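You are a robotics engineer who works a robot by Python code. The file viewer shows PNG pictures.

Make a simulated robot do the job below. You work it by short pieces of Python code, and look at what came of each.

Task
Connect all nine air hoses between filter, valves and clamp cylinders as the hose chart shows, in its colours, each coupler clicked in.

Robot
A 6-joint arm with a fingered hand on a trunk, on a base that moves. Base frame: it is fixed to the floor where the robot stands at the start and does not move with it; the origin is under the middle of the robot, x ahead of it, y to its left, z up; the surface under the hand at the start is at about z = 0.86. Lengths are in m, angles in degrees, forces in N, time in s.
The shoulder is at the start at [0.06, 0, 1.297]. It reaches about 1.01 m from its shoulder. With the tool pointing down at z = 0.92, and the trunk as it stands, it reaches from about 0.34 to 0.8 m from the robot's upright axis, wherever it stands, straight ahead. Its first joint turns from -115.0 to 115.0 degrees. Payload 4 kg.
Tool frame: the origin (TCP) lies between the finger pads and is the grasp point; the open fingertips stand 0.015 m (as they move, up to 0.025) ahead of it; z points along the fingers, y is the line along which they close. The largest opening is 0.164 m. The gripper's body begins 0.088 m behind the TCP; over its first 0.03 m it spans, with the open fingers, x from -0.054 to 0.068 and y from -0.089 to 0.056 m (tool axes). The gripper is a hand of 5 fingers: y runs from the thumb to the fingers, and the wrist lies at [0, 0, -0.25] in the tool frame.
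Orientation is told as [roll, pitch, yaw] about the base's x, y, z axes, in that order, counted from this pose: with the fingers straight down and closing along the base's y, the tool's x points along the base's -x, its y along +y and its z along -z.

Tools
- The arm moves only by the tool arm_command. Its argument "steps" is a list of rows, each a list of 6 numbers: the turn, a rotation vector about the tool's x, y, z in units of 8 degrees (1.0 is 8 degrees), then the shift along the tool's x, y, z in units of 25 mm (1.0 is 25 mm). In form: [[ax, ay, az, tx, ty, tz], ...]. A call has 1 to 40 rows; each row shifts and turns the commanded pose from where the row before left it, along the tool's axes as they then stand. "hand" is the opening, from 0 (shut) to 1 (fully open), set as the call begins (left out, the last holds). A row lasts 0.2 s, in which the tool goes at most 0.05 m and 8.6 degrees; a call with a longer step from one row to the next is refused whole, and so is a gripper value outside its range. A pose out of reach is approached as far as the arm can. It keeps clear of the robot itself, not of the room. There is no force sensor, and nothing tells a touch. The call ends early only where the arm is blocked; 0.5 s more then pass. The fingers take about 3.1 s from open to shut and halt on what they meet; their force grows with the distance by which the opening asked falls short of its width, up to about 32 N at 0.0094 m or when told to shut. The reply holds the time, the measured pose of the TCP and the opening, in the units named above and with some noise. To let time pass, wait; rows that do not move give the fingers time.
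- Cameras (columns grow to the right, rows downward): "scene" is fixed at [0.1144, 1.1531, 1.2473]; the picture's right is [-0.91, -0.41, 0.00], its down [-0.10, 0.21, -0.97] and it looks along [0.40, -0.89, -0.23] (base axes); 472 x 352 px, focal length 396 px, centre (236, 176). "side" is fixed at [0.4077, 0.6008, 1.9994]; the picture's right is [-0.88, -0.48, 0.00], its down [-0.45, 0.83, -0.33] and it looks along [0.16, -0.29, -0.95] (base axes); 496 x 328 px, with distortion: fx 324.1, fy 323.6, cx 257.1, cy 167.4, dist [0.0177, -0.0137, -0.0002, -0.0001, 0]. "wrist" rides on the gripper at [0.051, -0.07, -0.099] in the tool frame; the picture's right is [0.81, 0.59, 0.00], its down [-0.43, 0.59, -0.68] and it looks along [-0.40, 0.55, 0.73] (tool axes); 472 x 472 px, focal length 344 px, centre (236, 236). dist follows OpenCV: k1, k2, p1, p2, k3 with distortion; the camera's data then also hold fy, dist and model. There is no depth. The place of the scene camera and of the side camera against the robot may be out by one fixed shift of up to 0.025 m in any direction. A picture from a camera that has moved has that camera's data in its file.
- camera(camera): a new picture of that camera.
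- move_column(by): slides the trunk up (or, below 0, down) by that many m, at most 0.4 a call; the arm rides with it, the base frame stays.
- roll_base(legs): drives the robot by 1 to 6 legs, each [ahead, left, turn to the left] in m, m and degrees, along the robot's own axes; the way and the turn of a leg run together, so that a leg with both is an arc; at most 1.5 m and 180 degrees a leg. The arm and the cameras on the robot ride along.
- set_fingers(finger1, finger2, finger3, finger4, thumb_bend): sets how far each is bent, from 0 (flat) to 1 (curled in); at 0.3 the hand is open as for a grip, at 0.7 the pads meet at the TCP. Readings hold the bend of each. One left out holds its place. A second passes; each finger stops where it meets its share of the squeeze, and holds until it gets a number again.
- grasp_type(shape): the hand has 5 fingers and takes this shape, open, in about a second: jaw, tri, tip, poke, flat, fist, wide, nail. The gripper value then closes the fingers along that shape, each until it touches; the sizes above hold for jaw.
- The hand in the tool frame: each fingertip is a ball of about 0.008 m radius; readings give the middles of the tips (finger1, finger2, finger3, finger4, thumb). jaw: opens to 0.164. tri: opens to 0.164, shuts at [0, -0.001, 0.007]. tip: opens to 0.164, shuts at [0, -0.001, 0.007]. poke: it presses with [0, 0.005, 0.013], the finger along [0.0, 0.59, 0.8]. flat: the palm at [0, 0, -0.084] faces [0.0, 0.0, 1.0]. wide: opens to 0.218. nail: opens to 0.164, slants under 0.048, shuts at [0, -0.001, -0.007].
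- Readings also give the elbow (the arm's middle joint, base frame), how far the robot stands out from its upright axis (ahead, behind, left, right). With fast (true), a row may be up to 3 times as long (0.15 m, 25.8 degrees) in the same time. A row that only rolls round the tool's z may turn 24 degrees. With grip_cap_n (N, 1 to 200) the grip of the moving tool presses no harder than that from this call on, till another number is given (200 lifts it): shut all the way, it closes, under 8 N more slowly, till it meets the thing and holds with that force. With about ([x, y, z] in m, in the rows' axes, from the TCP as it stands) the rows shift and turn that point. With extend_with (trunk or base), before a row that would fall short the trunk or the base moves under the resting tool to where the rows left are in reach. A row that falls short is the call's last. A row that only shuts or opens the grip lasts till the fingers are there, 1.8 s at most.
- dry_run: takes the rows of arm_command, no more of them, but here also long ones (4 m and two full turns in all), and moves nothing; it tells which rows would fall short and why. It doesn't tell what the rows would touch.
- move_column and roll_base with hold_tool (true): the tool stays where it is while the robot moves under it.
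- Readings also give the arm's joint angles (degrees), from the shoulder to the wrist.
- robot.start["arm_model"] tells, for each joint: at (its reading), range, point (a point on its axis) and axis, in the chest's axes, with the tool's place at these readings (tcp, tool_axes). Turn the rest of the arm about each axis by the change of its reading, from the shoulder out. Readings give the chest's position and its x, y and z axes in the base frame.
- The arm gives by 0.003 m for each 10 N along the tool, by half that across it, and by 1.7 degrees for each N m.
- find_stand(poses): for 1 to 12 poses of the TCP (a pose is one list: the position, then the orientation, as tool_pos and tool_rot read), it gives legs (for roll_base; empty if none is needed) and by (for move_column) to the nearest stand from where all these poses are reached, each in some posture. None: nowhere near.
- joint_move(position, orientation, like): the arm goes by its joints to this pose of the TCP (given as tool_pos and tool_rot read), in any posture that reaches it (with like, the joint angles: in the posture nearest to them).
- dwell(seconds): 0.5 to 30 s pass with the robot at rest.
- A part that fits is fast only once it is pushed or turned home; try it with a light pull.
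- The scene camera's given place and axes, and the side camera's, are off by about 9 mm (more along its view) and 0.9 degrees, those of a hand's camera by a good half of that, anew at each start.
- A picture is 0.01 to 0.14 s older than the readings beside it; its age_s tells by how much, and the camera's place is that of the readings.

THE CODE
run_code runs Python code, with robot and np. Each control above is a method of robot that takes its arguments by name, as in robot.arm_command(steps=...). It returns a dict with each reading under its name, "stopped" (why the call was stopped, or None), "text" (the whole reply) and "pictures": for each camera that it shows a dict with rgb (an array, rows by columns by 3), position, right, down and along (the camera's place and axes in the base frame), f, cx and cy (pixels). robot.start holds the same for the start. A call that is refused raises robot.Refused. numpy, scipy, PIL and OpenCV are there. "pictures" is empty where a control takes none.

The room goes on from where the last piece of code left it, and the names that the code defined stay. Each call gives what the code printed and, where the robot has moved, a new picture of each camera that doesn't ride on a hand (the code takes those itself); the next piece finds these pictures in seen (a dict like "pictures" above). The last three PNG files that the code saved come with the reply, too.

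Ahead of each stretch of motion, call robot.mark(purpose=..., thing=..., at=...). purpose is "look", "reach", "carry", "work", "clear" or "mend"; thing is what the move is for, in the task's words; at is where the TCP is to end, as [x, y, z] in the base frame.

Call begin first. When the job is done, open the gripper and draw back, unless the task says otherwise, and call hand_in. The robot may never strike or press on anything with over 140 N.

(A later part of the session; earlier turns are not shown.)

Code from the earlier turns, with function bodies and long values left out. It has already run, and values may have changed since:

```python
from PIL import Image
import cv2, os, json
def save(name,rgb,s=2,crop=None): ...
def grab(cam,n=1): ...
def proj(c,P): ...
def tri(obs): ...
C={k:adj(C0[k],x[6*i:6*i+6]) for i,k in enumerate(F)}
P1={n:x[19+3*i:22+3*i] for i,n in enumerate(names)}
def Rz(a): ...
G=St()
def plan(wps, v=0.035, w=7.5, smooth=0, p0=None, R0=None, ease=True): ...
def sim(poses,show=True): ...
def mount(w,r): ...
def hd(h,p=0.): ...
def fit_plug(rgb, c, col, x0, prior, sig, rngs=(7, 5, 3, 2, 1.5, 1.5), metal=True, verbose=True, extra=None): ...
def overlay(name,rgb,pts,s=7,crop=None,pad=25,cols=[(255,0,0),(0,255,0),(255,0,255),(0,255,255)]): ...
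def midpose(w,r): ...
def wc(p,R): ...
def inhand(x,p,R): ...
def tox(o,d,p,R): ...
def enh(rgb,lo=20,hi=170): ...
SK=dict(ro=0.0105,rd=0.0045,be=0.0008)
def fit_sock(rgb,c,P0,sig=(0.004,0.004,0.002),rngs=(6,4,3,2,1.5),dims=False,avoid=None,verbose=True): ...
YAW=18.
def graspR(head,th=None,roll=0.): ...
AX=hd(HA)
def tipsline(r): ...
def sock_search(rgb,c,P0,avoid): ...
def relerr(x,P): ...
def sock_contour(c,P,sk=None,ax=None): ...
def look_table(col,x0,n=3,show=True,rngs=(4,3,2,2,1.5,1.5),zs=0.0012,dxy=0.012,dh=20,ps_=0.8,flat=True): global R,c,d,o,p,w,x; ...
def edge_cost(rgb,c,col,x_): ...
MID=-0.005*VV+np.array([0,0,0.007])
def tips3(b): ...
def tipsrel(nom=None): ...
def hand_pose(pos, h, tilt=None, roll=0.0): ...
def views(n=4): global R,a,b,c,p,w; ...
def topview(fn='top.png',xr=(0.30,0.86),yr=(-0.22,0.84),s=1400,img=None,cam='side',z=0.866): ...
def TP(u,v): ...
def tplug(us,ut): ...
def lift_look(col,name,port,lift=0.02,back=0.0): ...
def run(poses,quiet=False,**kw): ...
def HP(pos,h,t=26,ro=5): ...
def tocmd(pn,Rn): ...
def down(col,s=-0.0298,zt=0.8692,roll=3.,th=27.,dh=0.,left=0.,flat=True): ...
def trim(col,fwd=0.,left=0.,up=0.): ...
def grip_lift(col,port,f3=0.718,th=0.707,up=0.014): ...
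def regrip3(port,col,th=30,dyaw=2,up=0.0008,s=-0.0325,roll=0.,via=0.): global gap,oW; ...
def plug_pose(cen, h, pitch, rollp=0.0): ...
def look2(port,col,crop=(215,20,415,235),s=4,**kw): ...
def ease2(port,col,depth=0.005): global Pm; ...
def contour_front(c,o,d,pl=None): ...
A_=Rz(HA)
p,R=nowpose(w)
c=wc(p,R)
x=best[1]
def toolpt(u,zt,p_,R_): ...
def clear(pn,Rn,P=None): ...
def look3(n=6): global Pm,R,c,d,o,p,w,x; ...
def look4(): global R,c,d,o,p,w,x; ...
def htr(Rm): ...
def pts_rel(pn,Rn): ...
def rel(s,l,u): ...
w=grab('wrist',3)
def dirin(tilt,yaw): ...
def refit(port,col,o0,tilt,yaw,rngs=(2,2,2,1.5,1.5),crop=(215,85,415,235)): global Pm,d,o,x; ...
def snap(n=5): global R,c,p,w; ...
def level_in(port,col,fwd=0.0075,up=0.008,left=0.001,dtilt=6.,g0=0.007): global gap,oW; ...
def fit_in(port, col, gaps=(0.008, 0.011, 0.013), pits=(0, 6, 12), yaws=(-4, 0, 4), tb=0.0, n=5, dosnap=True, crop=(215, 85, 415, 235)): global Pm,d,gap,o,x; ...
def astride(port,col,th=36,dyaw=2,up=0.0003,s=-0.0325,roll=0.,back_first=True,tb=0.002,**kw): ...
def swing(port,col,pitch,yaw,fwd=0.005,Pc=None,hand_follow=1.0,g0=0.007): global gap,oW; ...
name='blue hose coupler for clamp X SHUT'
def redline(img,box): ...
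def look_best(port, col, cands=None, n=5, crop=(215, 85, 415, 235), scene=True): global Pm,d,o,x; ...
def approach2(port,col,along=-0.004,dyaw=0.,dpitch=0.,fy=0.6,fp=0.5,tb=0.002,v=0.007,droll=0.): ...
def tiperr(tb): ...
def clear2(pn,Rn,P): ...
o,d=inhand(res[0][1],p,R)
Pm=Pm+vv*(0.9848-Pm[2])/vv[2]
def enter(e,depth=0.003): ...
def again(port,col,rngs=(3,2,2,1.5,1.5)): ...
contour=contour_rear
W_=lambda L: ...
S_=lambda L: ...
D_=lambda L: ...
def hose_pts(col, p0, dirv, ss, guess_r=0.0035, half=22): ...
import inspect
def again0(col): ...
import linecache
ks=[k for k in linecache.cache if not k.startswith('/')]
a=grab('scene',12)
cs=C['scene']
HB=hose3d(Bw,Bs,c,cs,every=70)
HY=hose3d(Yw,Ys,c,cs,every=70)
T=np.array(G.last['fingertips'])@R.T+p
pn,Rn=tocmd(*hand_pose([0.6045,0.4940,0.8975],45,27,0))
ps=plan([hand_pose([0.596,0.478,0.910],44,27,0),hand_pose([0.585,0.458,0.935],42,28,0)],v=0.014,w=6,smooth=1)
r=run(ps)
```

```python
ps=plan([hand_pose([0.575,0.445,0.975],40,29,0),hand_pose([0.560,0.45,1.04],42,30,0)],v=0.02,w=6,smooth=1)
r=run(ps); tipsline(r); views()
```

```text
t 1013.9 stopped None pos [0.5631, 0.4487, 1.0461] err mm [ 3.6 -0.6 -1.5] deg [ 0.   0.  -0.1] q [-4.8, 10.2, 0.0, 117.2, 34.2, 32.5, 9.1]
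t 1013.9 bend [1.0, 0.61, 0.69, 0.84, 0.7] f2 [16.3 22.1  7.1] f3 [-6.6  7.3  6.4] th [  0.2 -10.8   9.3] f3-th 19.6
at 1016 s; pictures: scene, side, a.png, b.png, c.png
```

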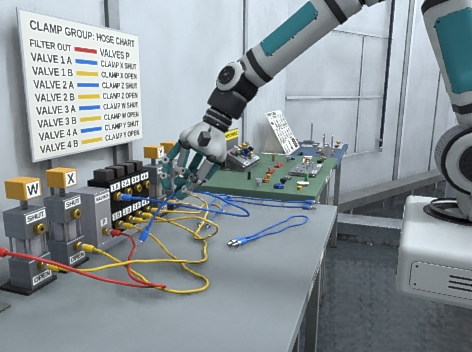

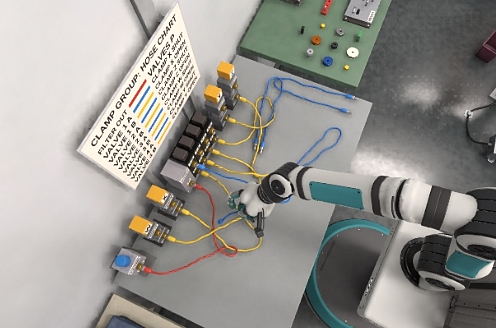

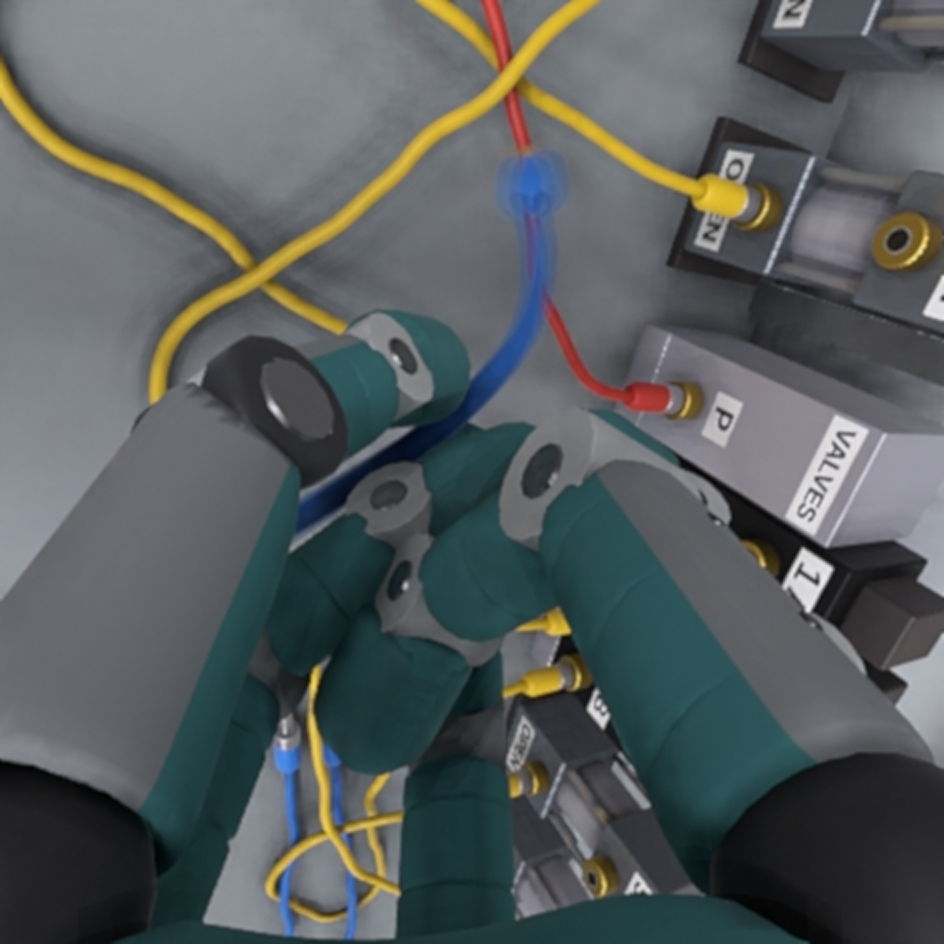

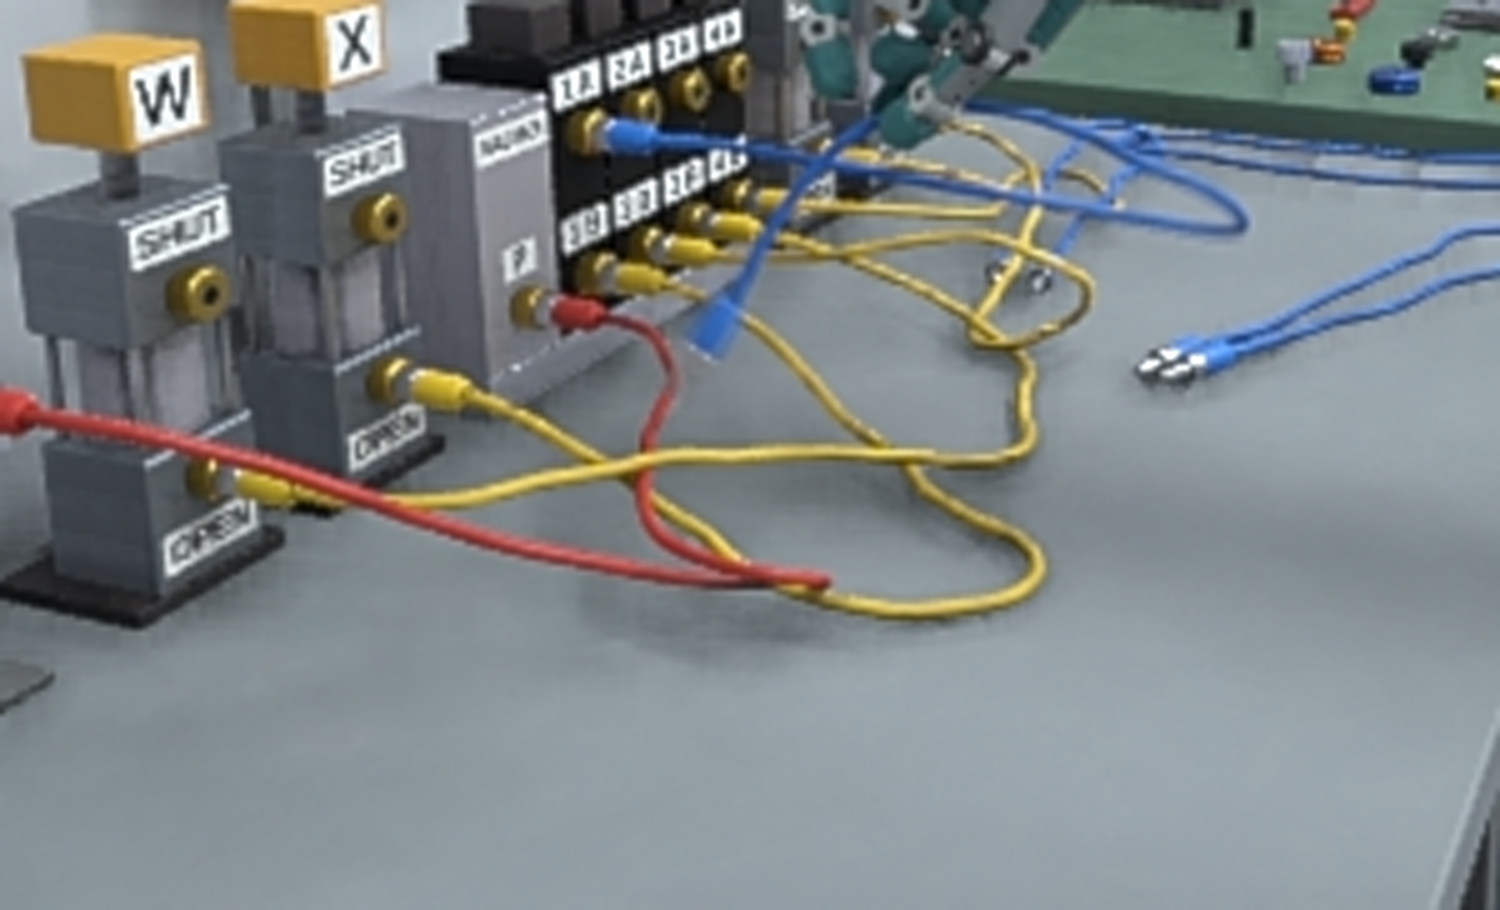

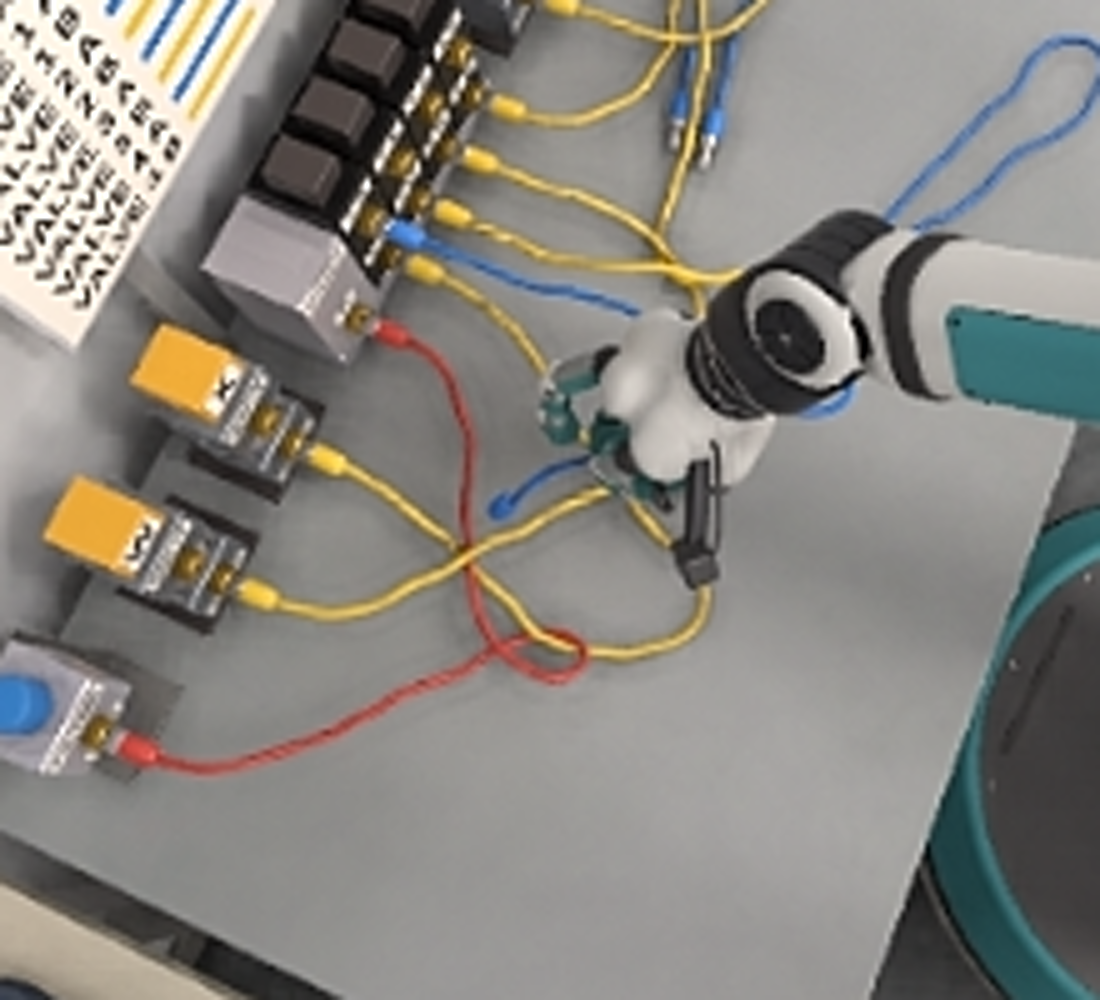

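```python
ps=plan([hand_pose([0.515,0.515,1.05],54,30,0),hand_pose([0.465,0.60,1.035],72,29,0),hand_pose([0.452,0.63,0.995],76,27,0),hand_pose([0.449,0.622,0.955],76,27,0)+(0.02,),hand_pose([0.442,0.590,0.905],76,27,2)+(0.02,),hand_pose([0.441,0.584,0.882],76,27,3)+(0.012,)],v=0.026,w=7,smooth=1.5)
sim(ps); r=run(ps); tipsline(r)
r=robot.set_fingers(finger2=0.625,finger3=0.63,thumb_bend=0.63); G.last=r; tipsline(r)
topview(xr=(0.33,0.63),yr=(0.50,0.82),s=3000); snap(); save('a.png',w['rgb'],2)
```

```text
rows 18 min [-25.   7.   0. 118.  34.  29. -33.] max [ -6.  25.   0. 124.  56.  38.   9.] end [-20.  25.   0. 124.  56.  29. -33.] err 0.0 maxstep 4.4
t 1019.7 stopped None pos [0.4452, 0.583, 0.889] err mm [ 3.8 -0.5 -0.6] deg [ 0.1  0.  -0.1] q [-19.3, 25.4, 0.0, 123.9, 56.7, 29.3, -33.9]
t 1019.7 bend [1.0, 0.61, 0.69, 0.84, 0.7] f2 [16.3 22.1  7.1] f3 [-6.6  7.3  6.4] th [ -0.4 -11.    7.9] f3-th 19.4
t 1020.8 bend [1.0, 0.62, 0.63, 0.84, 0.63] f2 [14.9 20.6  7. ] f3 [-12.9  17.4   6.7] th [  0.9 -22.4   5.8] f3-th 42.1
at 1022 s; pictures: scene, side, top.png, a.png
```

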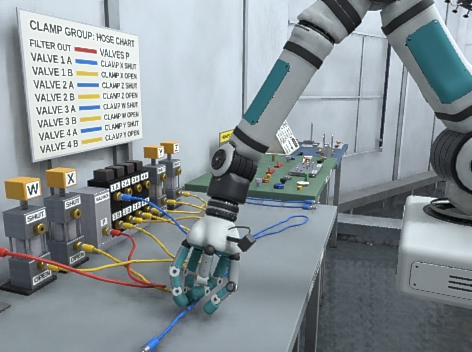

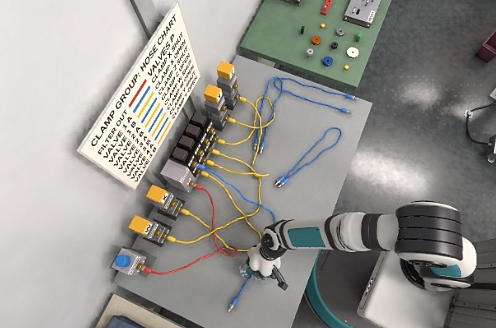

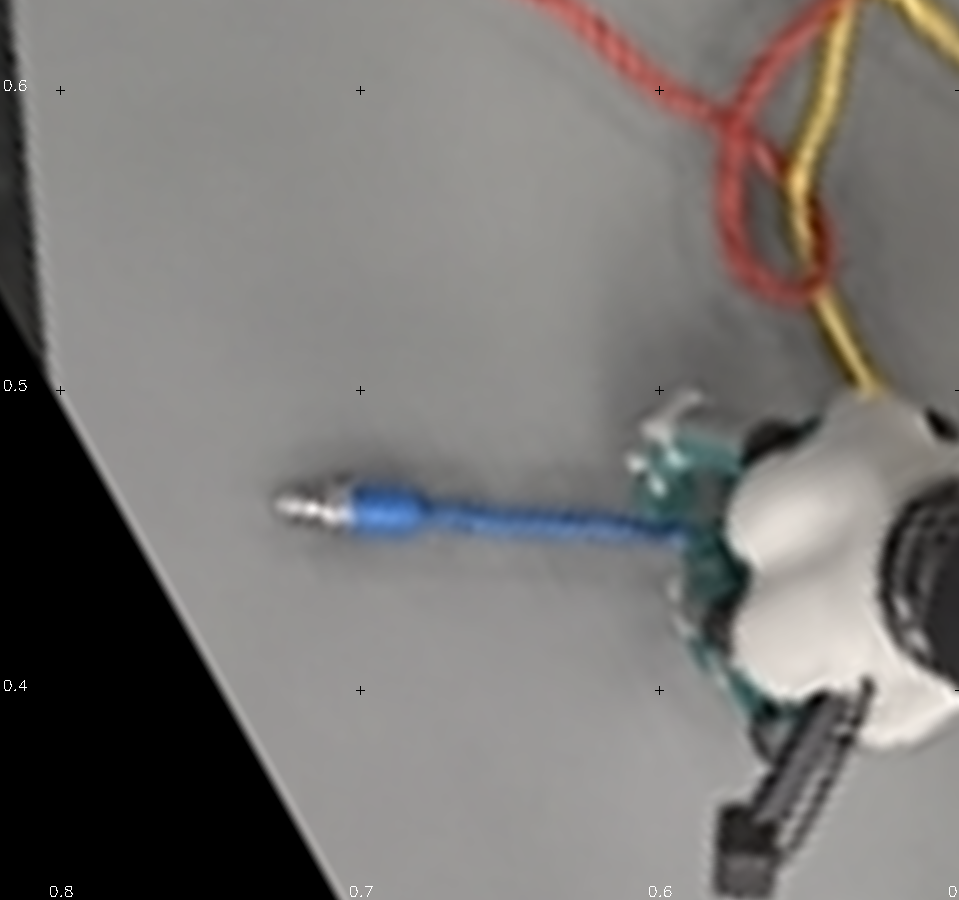

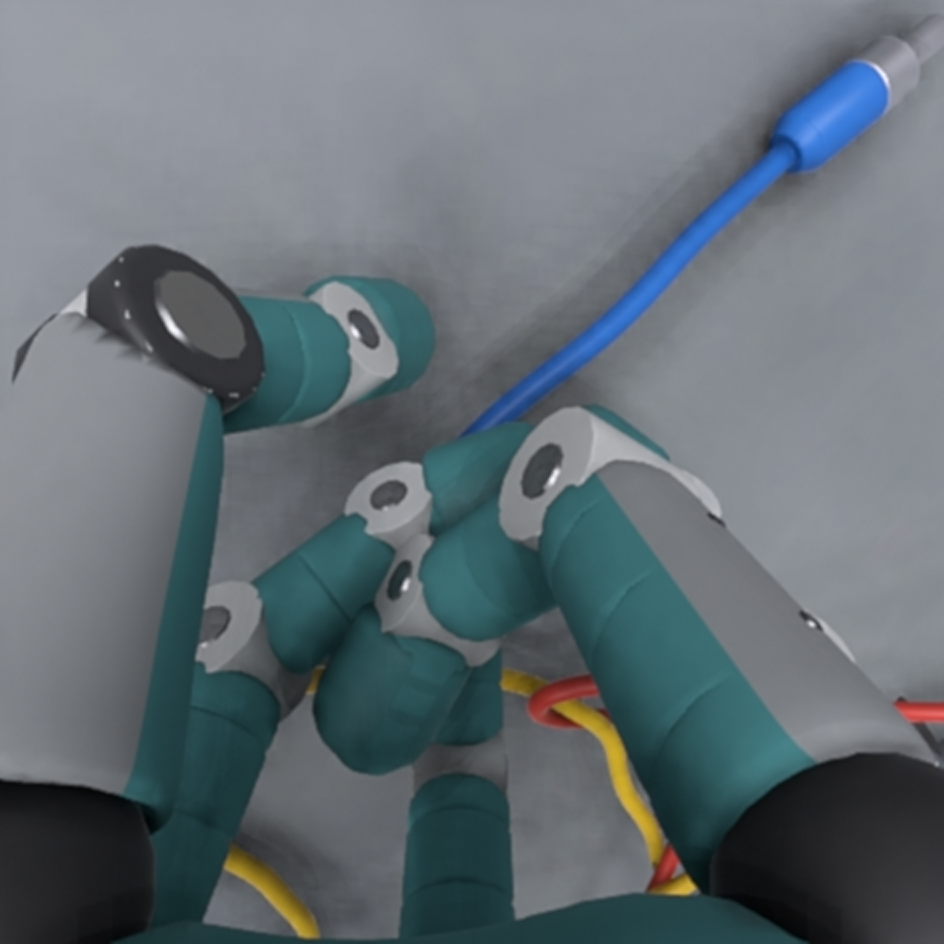

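```python
a=grab('scene',12); b=grab('side',12)
save('b.png',a['rgb'],9,(0,140,185,245)); save('c.png',b['rgb'],9,(118,110,240,250))
xx=tplug((388,511),(275,505)); print(xx)
```

```text
[ 0.46027643  0.70215049  0.8685479  86.96060043  0.        ]
at 1022 s; pictures: b.png, c.png
```

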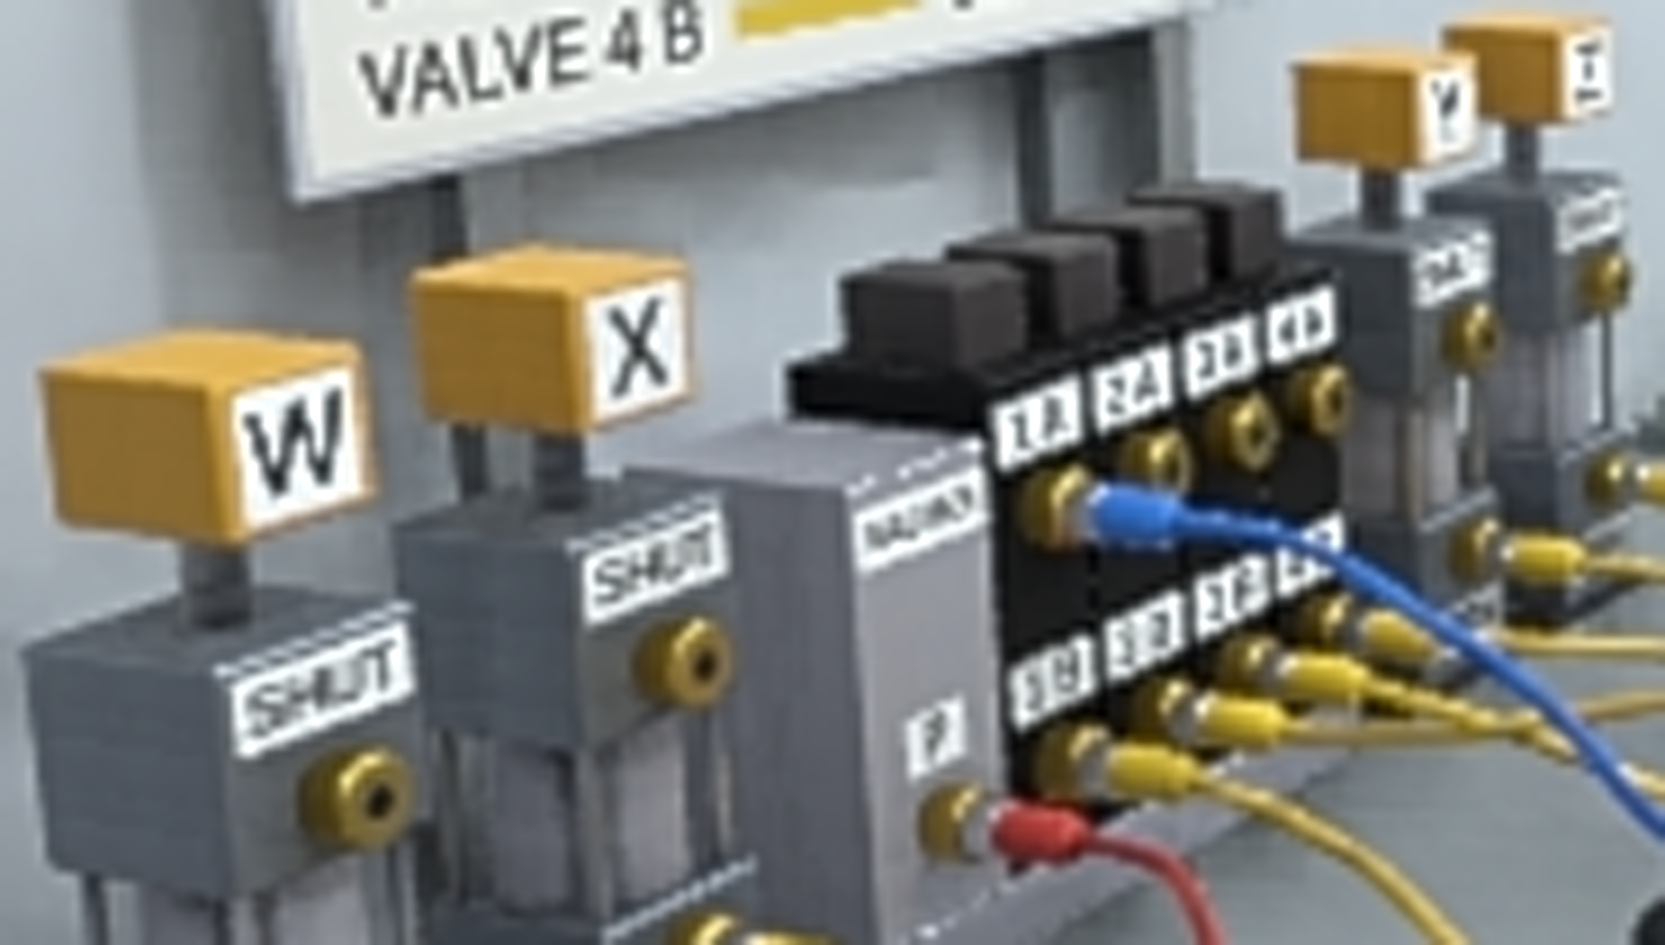

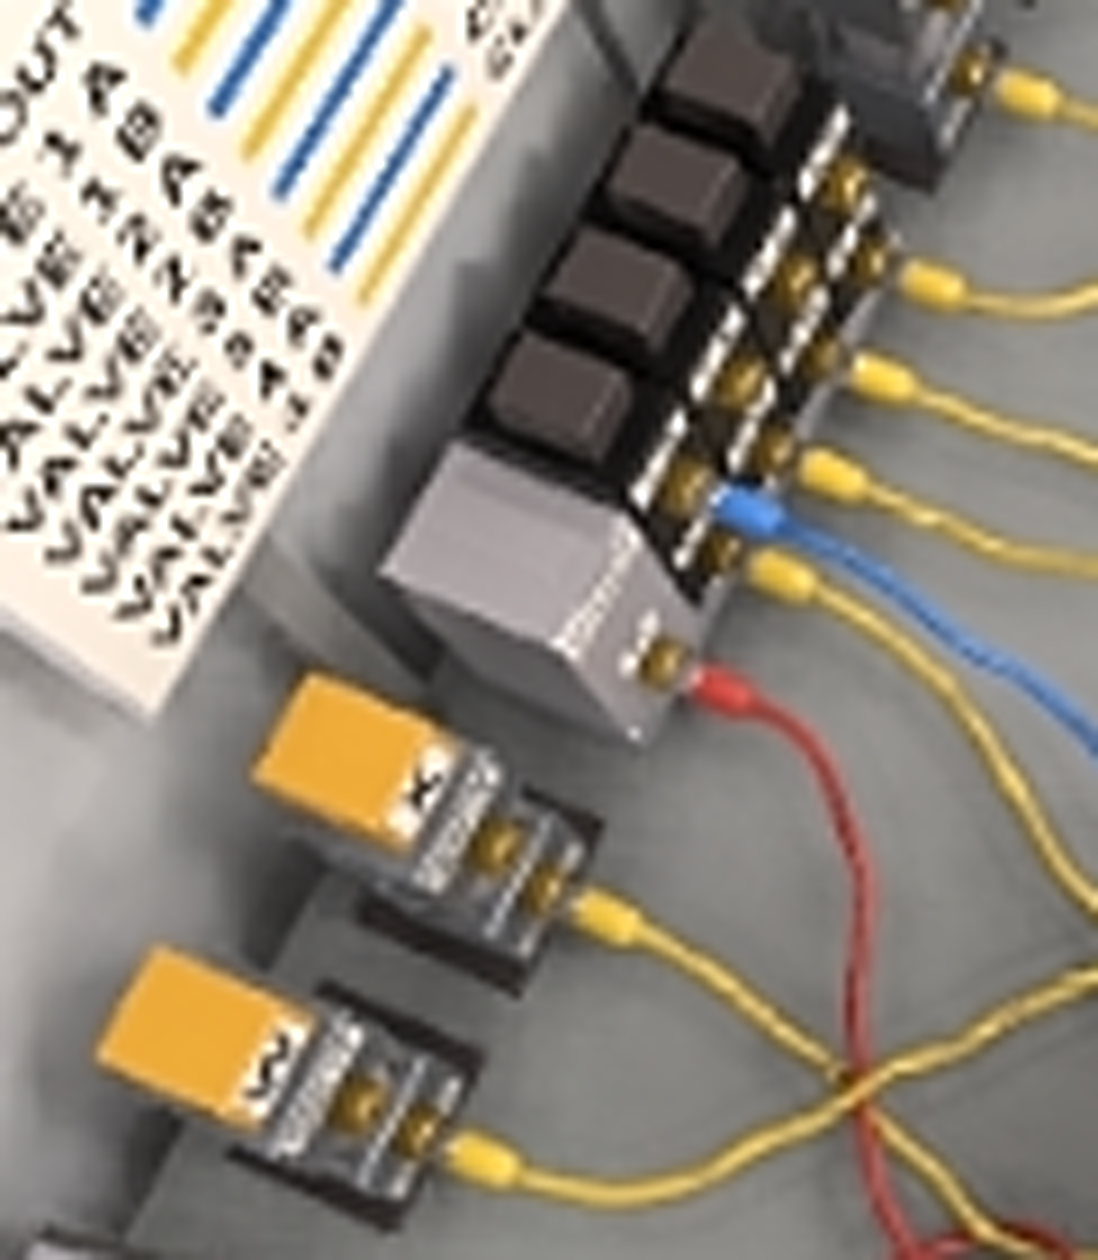

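```python
cd=C['side']
def T2(us,ud): return tri([(cs,np.array(us)/9.+[0,140]),(cd,np.array(ud)/9.+[118,110])])
for nm,us,ud,ref in [('X block top front left',(572,288),(368,828),'XS'),('X block top front right',(692,260),(428,722),'XS'),('X block bottom front left',(585,435),(398,850),'XS'),
  ('X head top front left',(572,548),(408,890),'XS'),('X head top front right',(722,497),(482,745),'XS'),('W block top front left',(215,388),(218,1108),'WS'),('W head top left',(220,675),(270,1150),'WS'),
  ('P top front left',(848,490),(560,650),'XS'),('P top front right',(982,440),(630,510),'XS'),('sol1 top front left',(948,292),(575,435),'A1'),('sol1 top front right',(1025,268),(612,372),'A1'),('manifold top front left',(985,392),(622,505),'A1')]:
    print(nm,(A_.T@(T2(us,ud)-P1[ref])*1e3).round(0))
print(SK)
```

```text
X block top front left [12. 16. 95.]
X block top front right [ 12. -23.  94.]
X block bottom front left [13. 16. 60.]
X head top front left [12. 25. 35.]
X head top front right [ 14. -30.  33.]
W block top front left [13. 15. 92.]
W head top left [13. 21. 33.]
P top front left [ 10. -72.  24.]
P top front right [  12. -129.   24.]
sol1 top front left [29. 13. 61.]
sol1 top front right [ 25. -14.  63.]
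manifold top front left [10. 24. 38.]
{'ro': np.float64(0.010111872870652664), 'rd': np.float64(0.005053674752268388), 'be': np.float64(0.0007985242579757682), 'L': 0.0123}
at 1022 s; pictures: none, as the robot has not moved
```

```python
p9,R9=hand_pose([0.6045,0.4940,0.8975],45,27,0); p9=np.array([0.6045,0.4935,0.9045]); c9=wc(p9,R9)
def tl(us,uw):
    q=tri([(cs,(np.array(us)-[20,9])/12.+[110,225]),(c9,np.array(uw)/3.+[80,20])]); return (R9.T@(q-p9)*1e3).round(1)
print('f4 DIP disc',tl((617,312),(343,682)))
print('f1 PIP disc',tl((535,185),(575,645)))
print('f1 DIP disc',tl((645,222),(360,810)))
print('thumb DIP disc',tl((582,388),(330,458)))
print((np.array(G.last['fingertips'])*1e3).round(1))
```

```text
f4 DIP disc [ -4.  -10.8 -21.2]
f1 PIP disc [ 27.3 -16.9 -41.6]
f1 DIP disc [ -3.1  -7.5 -36.9]
thumb DIP disc [  9.5 -29.6 -13.7]
[[-20.6   5.2 -47.4]
 [ 14.9  20.6   7. ]
 [-12.9  17.4   6.7]
 [ 12.5   3.8 -16.1]
 [  0.9 -22.4   5.8]]
at 1022 s; pictures: none, as the robot has not moved
```

```python
MT=np.array([0,-0.0018,0.007]); TT=17.; TR=-4.5
def tri_pose(pos,h,tilt=TT,roll=TR):
    # pose with the middle of the three-finger grip at pos, the coupler's axis along the tool's x
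    Rn=graspR(h,tilt,roll)@Rz(YAW); return np.array(pos,float)-Rn@MT,Rn
robot.mark(purpose='reach',thing=name,at=[float(v) for v in xx[:3]-0.009*hd(xx[3])])
h=xx[3]
ps=plan([hand_pose([0.444,0.598,0.90],80,26,2),tri_pose([0.453,0.64,0.90],h+6,20,-2),tri_pose(xx[:3]-0.028*hd(h)+[0,0,0.022],h)],v=0.02,w=6,smooth=1)
sim(ps); r=run(ps); tipsline(r)
look_table('b',xx,dxy=0.010,dh=16,zs=0.002,ps_=3)
```

```text
rows 7 min [-34.  24.   0. 111.  24.  28. -31.] max [-20.  30.   0. 123.  54.  32.  15.] end [-34.  30.   0. 111.  24.  28.  15.] err 0.0 maxstep 10.4
t 1024.1 stopped None pos [0.4637, 0.6733, 0.8956] err mm [ 3.7  1.2 -1.8] deg [ 0.1 -0.2 -0.1] q [-33.3, 29.8, 0.0, 110.9, 24.5, 27.2, 15.2]
t 1024.1 bend [1.0, 0.62, 0.63, 0.84, 0.63] f2 [14.9 20.6  7. ] f3 [-12.9  17.4   6.7] th [ -0.2 -22.8   7. ] f3-th 42.2
off [-34.4  12.1  53.3] fit [0.4542 0.7126 0.8672] [97.4  0.3] {'s': (14, -0.16), 'f': (0, None), 'h': (4, 0.26), 'c': (14, 0.02), 'n': (11, -0.54), 'e': (10, 0.24), 't': (7, -0.11)} sd [0.57 0.14 1.   0.86 1.38]
a.png crop (90, 20, 400, 300) s 3
at 1024 s; pictures: scene, side, a.png
```

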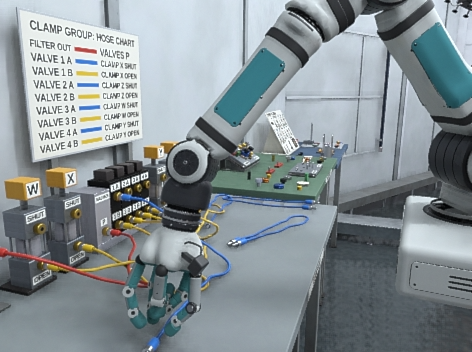

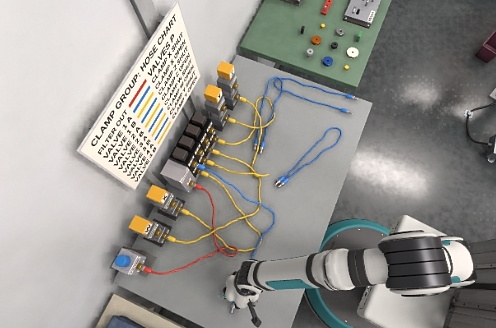

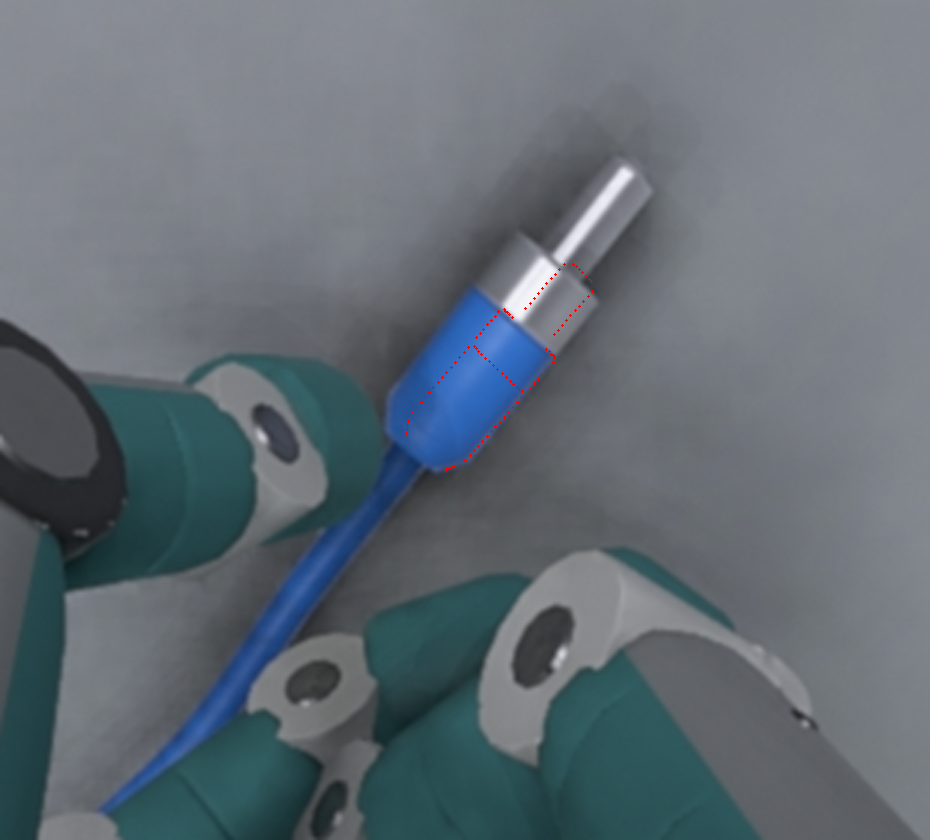

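```python
MTRI=MT.copy()
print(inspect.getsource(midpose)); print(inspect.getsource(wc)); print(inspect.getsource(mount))
import re
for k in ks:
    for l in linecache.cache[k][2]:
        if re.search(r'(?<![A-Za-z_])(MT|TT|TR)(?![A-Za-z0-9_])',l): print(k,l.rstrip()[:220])
```

```text
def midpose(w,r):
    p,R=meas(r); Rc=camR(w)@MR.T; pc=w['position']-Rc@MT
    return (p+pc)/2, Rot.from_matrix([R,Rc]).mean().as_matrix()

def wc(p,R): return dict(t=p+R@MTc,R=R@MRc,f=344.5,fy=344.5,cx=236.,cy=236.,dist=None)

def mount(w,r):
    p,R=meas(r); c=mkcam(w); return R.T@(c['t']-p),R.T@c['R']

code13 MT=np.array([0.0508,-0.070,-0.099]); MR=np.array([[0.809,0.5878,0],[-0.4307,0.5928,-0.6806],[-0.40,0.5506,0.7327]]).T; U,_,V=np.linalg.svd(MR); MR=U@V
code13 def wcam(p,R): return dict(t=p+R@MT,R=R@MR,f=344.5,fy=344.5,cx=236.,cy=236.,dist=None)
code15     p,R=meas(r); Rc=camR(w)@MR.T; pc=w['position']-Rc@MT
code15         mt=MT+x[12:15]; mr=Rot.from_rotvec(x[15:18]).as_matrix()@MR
at 1024 s; pictures: none, as the robot has not moved
```

```python
MT=np.array([0.0508,-0.070,-0.099])
def tri_pose(pos,h,tilt=17.,roll=-4.5):
    # pose with the middle of the three-finger grip at pos, the coupler's axis along the tool's x
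    Rn=graspR(h,tilt,roll)@Rz(YAW); return np.array(pos,float)-Rn@MTRI,Rn
look_table('b',xx,dxy=0.010,dh=16,zs=0.002,ps_=3)
```

```text
off [ 3.8  1.5 -1.8] fit [0.4585 0.7063 0.8678] [99.6 -0.1] {'s': (28, -0.05), 'f': (15, 0.09), 'h': (8, 0.04), 'c': (14, 0.09), 'n': (20, 0.42), 'e': (10, -0.12), 't': (7, 0.06)} sd [0.13 0.05 0.25 0.24 0.45]
a.png crop (90, 20, 400, 300) s 3
at 1024 s; pictures: a.png
```

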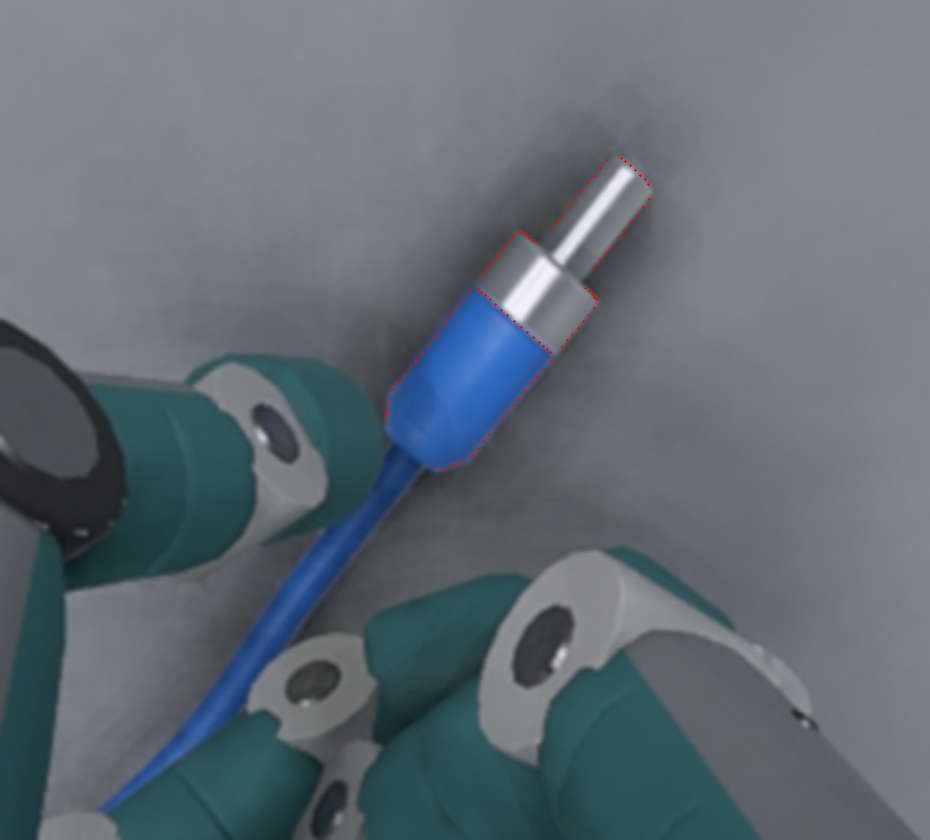

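```python
def show3(col):
    look_table(col,x,dxy=0.004,dh=5,zs=0.002,ps_=2); print('f2,f3,th (s,left,up)',tipsrel().round(1).tolist(),'z',(p+R@MTRI)[2].round(4),'tips z',((np.array(G.last['fingertips'])@R.T+p)[[1,2,4],2]).round(4))
def down3(col,s=-0.009,zt=0.8700,tilt=17.,roll=-4.5,dh=0.,left=0.):
    M=x[:3]+s*hd(x[3])+left*np.cross([0,0,1.],hd(x[3])); M[2]=zt
    pg,Rg=tocmd(*tri_pose(M,x[3]+dh,tilt,roll))
    r=run(plan([(pg+[0,0,0.014],Rg,0.009),(pg,Rg,0.004)],smooth=1)); tipsline(r); show3(col)
def trim3(col,fwd=0.,left=0.,up=0.):
    dv=hd(x[3])*fwd+np.cross([0,0,1.],hd(x[3]))*left+[0,0,up]
    r=run(plan([(G.p+dv,G.R,0.002)])); tipsline(r); show3(col)
down3('b')
```

```text
t 1026.1 stopped None pos [0.4619, 0.6944, 0.8782] err mm [ 4.1  0.2 -0.5] deg [-0.1 -0.  -0.3] q [-34.2, 34.5, 0.0, 106.0, 26.7, 30.9, 2.2]
t 1026.1 bend [1.0, 0.62, 0.64, 0.84, 0.63] f2 [14.9 20.6  7. ] f3 [-11.4  18.5   5.8] th [  0.1 -21.8   6.6] f3-th 41.9
off [ 3.5  0.8 -0.5] fit [0.4577 0.7067 0.8688] [99.7 -0.9] {'s': (19, 0.06), 'f': (15, 0.04), 'h': (5, -0.09), 'c': (13, -0.1), 'n': (20, 0.27), 'e': (10, -0.11), 't': (7, -0.07)} sd [0.16 0.06 0.27 0.28 0.51]
a.png crop (90, 20, 400, 300) s 3
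f2,f3,th (s,left,up) [[3.9, -22.3, 8.6], [-21.5, -20.6, 1.6], [-10.1, 19.7, 1.3]] z 0.8713 tips z [0.8773 0.8707 0.8703]
at 1026 s; pictures: scene, side, a.png
```

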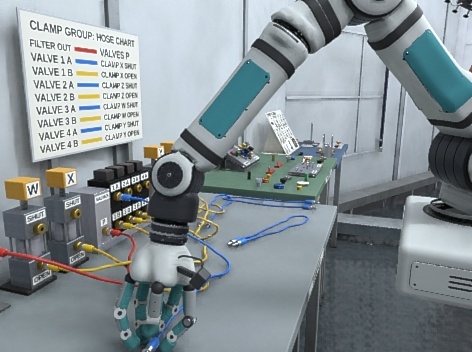

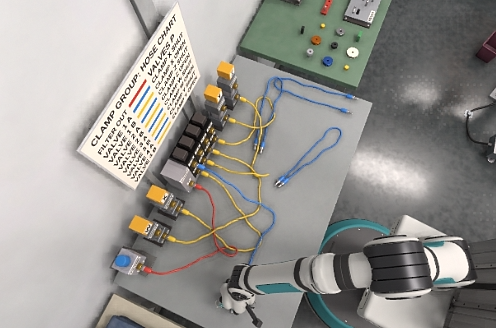

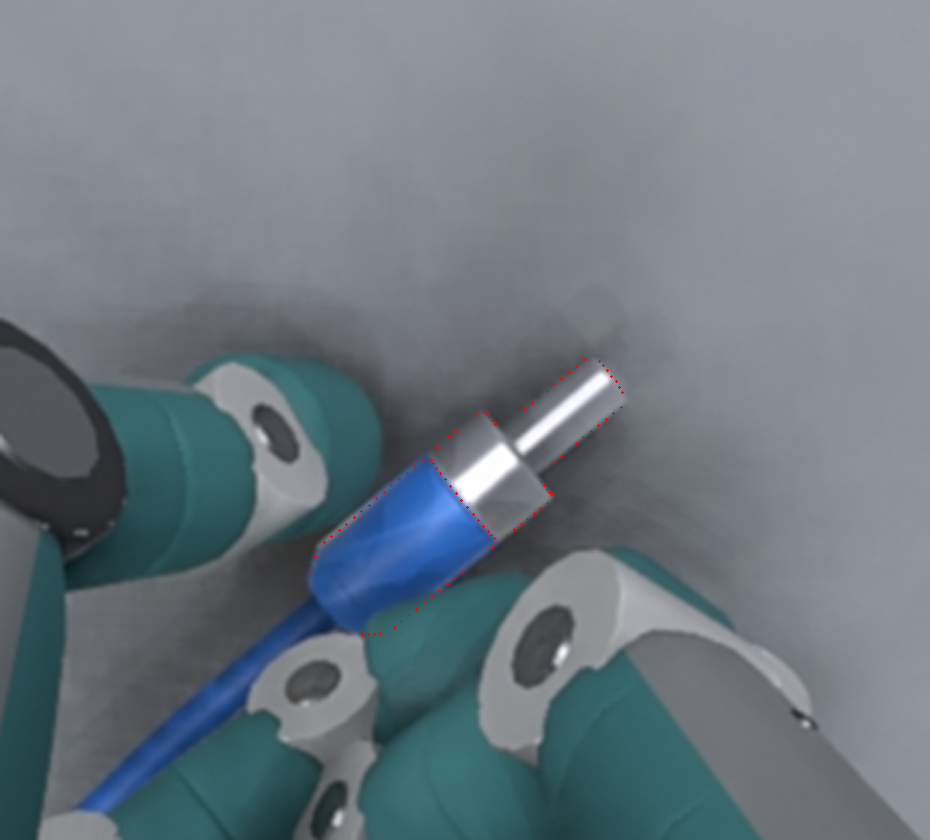

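```python
r=robot.set_fingers(finger2=0.69,finger3=0.69,thumb_bend=0.69); G.last=r; tipsline(r)
show3('b'); im1=np.array(Image.open('a.png')); o_t,d_t=o.copy(),d.copy(); print('inhand',(o*1e3).round(1),d.round(3))
robot.mark(purpose='carry',thing=name,at=[float(v) for v in P1['XS']-AX*0.03])
r=run(plan([(G.p+[0,0,0.016],G.R,0.006)],smooth=0.5)); tipsline(r)
def again3(port,col,rngs=(3,2,2,1.5,1.5),sig=(.002,.002,.002,4,4),crop=(160,90,360,260),n=5):
    global x,o,d,Pm
    snap(n); x0=tox(o,d,p,R)
    x=fit_plug(w['rgb'],c,col,x0,x0,np.array(sig),rngs=rngs); o,d=inhand(x,p,R)
    print('inhand',(o*1e3).round(1),'tilt %.1f yaw %.1f'%(np.degrees(np.arcsin(d[2])),-np.degrees(np.arctan2(d[1],d[0]))),'cost %.1f'%edge_cost(w['rgb'],c,col,x),'tips',tipsrel().round(1).tolist())
    uv,_,K=contour(c,x[:3],hd(*x[3:])); pts=[uv]
    if port:
        P0_=sock_search(w['rgb'],c,P1[port],uv[K!='s']); Pm=fit_sock(w['rgb'],c,P0_,rngs=(3,2,2,1.5),avoid=uv[K!='s']); relerr(x,Pm); pts.append(sock_contour(c,Pm)[0]); print('vs map',((Pm-P1[port])*1e3).round(1))
    overlay('a.png',enh(w['rgb'],5,max(140,np.percentile(w['rgb'][80:240,180:400],97))),pts,s=6,crop=crop)
again3(None,'b'); Image.fromarray(im1).save('b.png')
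```

```text
t 1027.3 bend [1.0, 0.69, 0.67, 0.84, 0.7] f2 [6.  7.8 7.1] f3 [-7.3  8.4  9.9] th [ -0.2 -16.2  10.2] f3-th 25.6
off [ 4.9 -0.1  2.3] fit [0.4589 0.7063 0.8686] [97.3 -0.6] {'s': (7, -0.09), 'f': (14, 0.06), 'h': (0, None), 'c': (13, -0.08), 'n': (20, 0.3), 'e': (10, -0.12), 't': (7, -0.07)} sd [0.36 0.13 0.57 0.6  0.85]
a.png crop (90, 20, 400, 300) s 3
f2,f3,th (s,left,up) [[-4.7, -10.0, 7.8], [-16.5, -11.5, 1.2], [-10.5, 13.4, 1.2]] z 0.8742 tips z [0.8765 0.87   0.87  ]
inhand [ 8.7 -2.6 15.3] [0.953 0.036 0.302]
t 1028.6 stopped None pos [0.4603, 0.6923, 0.8921] err mm [ 2.5 -1.9 -2.6] deg [-0.1 -0.  -0.3] q [-34.2, 32.8, 0.0, 106.2, 25.6, 32.4, 3.5]
t 1028.6 bend [1.0, 0.69, 0.68, 0.84, 0.7] f2 [6.2 8.1 7.2] f3 [-5.8  8.9  6.8] th [ -0.3 -16.7  10.6] f3-th 26.5
fit [0.4557 0.7064 0.8797] [98.4 -3.5] {'s': (4, -0.25), 'f': (15, -0.01), 'h': (2, 0.28), 'c': (14, -0.51), 'n': (20, -0.06), 'e': (10, -0.02), 't': (7, 0.15)} sd [0.22 0.08 0.4  0.34 0.61]
inhand [ 9.1 -3.  15.9] tilt 20.3 yaw -0.9 cost 60.2 tips [[-5.6, -10.6, 8.0], [-17.0, -11.9, 4.2], [-10.9, 13.6, 0.7]]
a.png crop (160, 90, 360, 260) s 6
at 1029 s; pictures: scene, side, a.png, b.png
```

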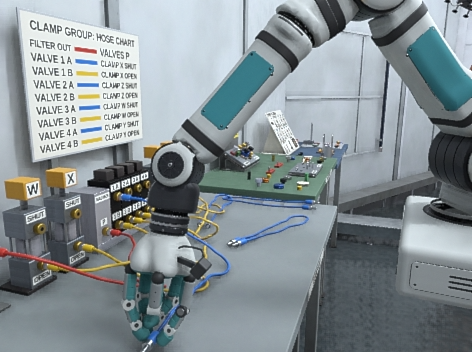

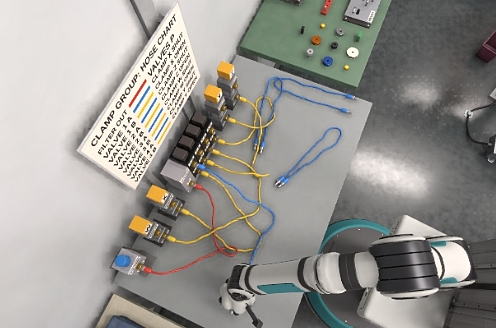

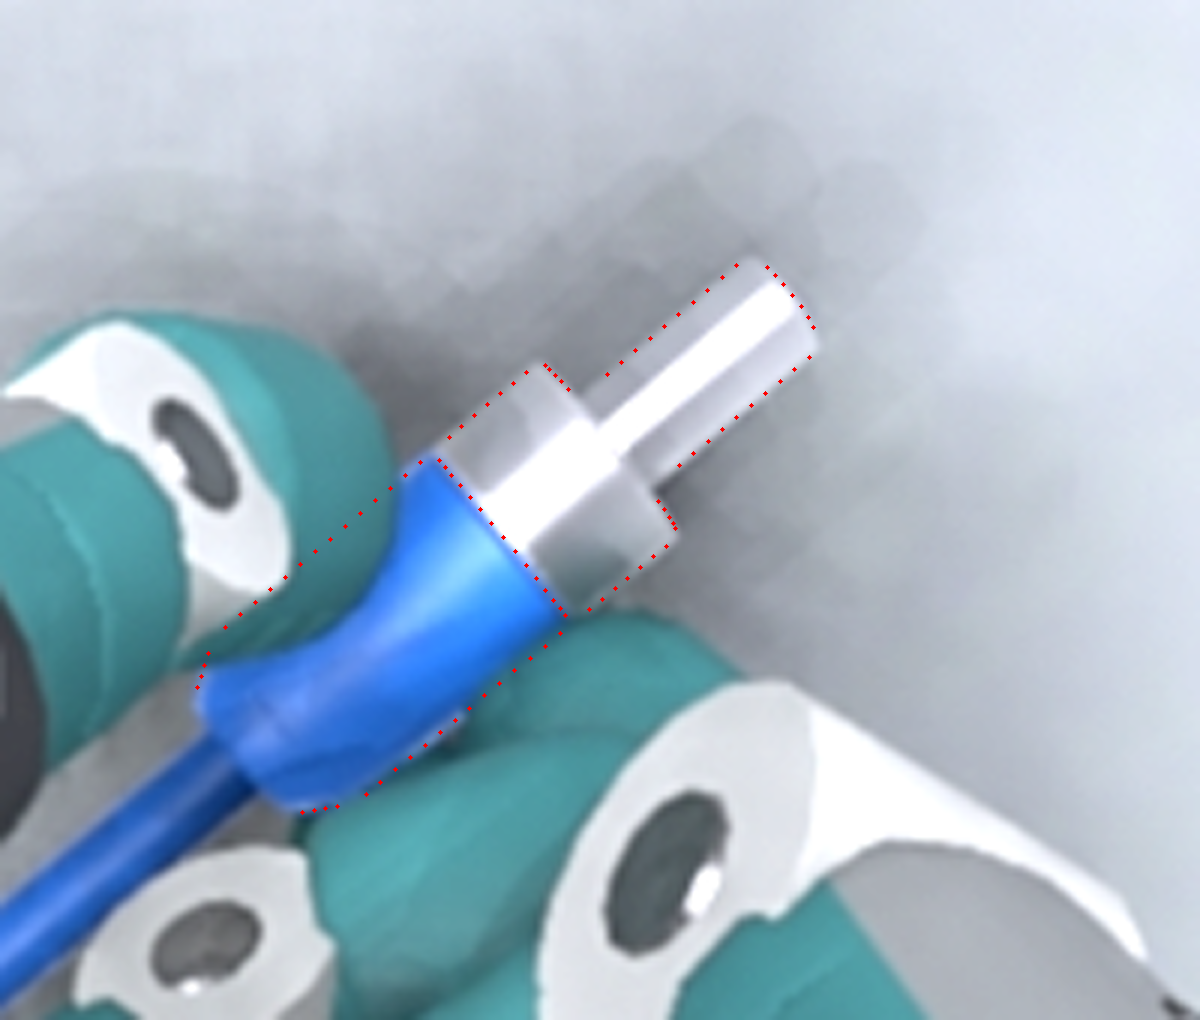

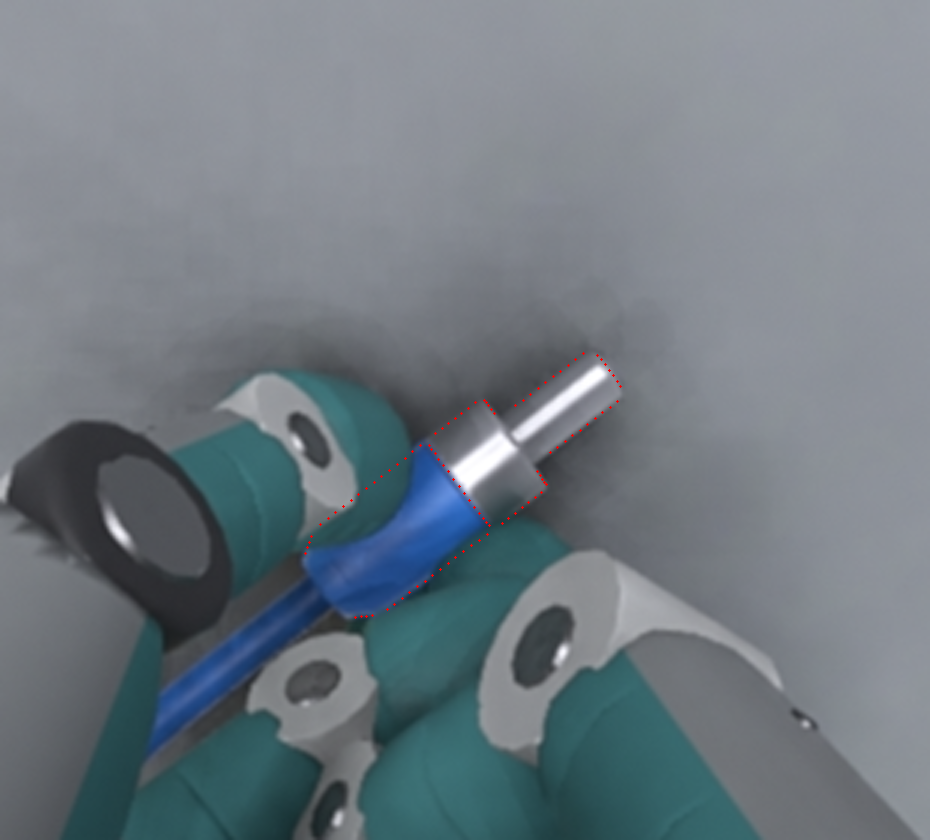

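```python
w0=grab('wrist',8); r=robot.dwell(seconds=2); G.last=r; tipsline(r); w1=grab('wrist',8)
again3(None,'b',n=8)
A0=w0['rgb'][120:240,180:320].astype(np.float32); A1=w1['rgb'][120:240,180:320].astype(np.float32)
Image.fromarray(cv2.resize(np.hstack([A0,A1,np.clip(128+4*(A1-A0),0,255)]).astype(np.uint8),None,fx=4,fy=4,interpolation=cv2.INTER_CUBIC)).save('b.png')
```

```text
t 1030.6 bend [1.0, 0.69, 0.68, 0.84, 0.7] f2 [6.2 8.1 7.2] f3 [-5.8  8.9  6.8] th [ -0.3 -16.7  10.6] f3-th 26.5
fit [0.4558 0.707  0.8795] [98.3 -3.2] {'s': (6, -0.11), 'f': (15, -0.0), 'h': (2, 0.27), 'c': (14, -0.53), 'n': (20, -0.05), 'e': (10, -0.04), 't': (7, 0.14)} sd [0.21 0.07 0.38 0.33 0.59]
inhand [ 9.1 -3.  16. ] tilt 20.1 yaw -1.0 cost 57.0 tips [[-5.6, -10.6, 8.1], [-17.0, -11.9, 4.5], [-10.9, 13.6, 0.9]]
a.png crop (160, 90, 360, 260) s 6
at 1031 s; pictures: scene, side, a.png, b.png
```

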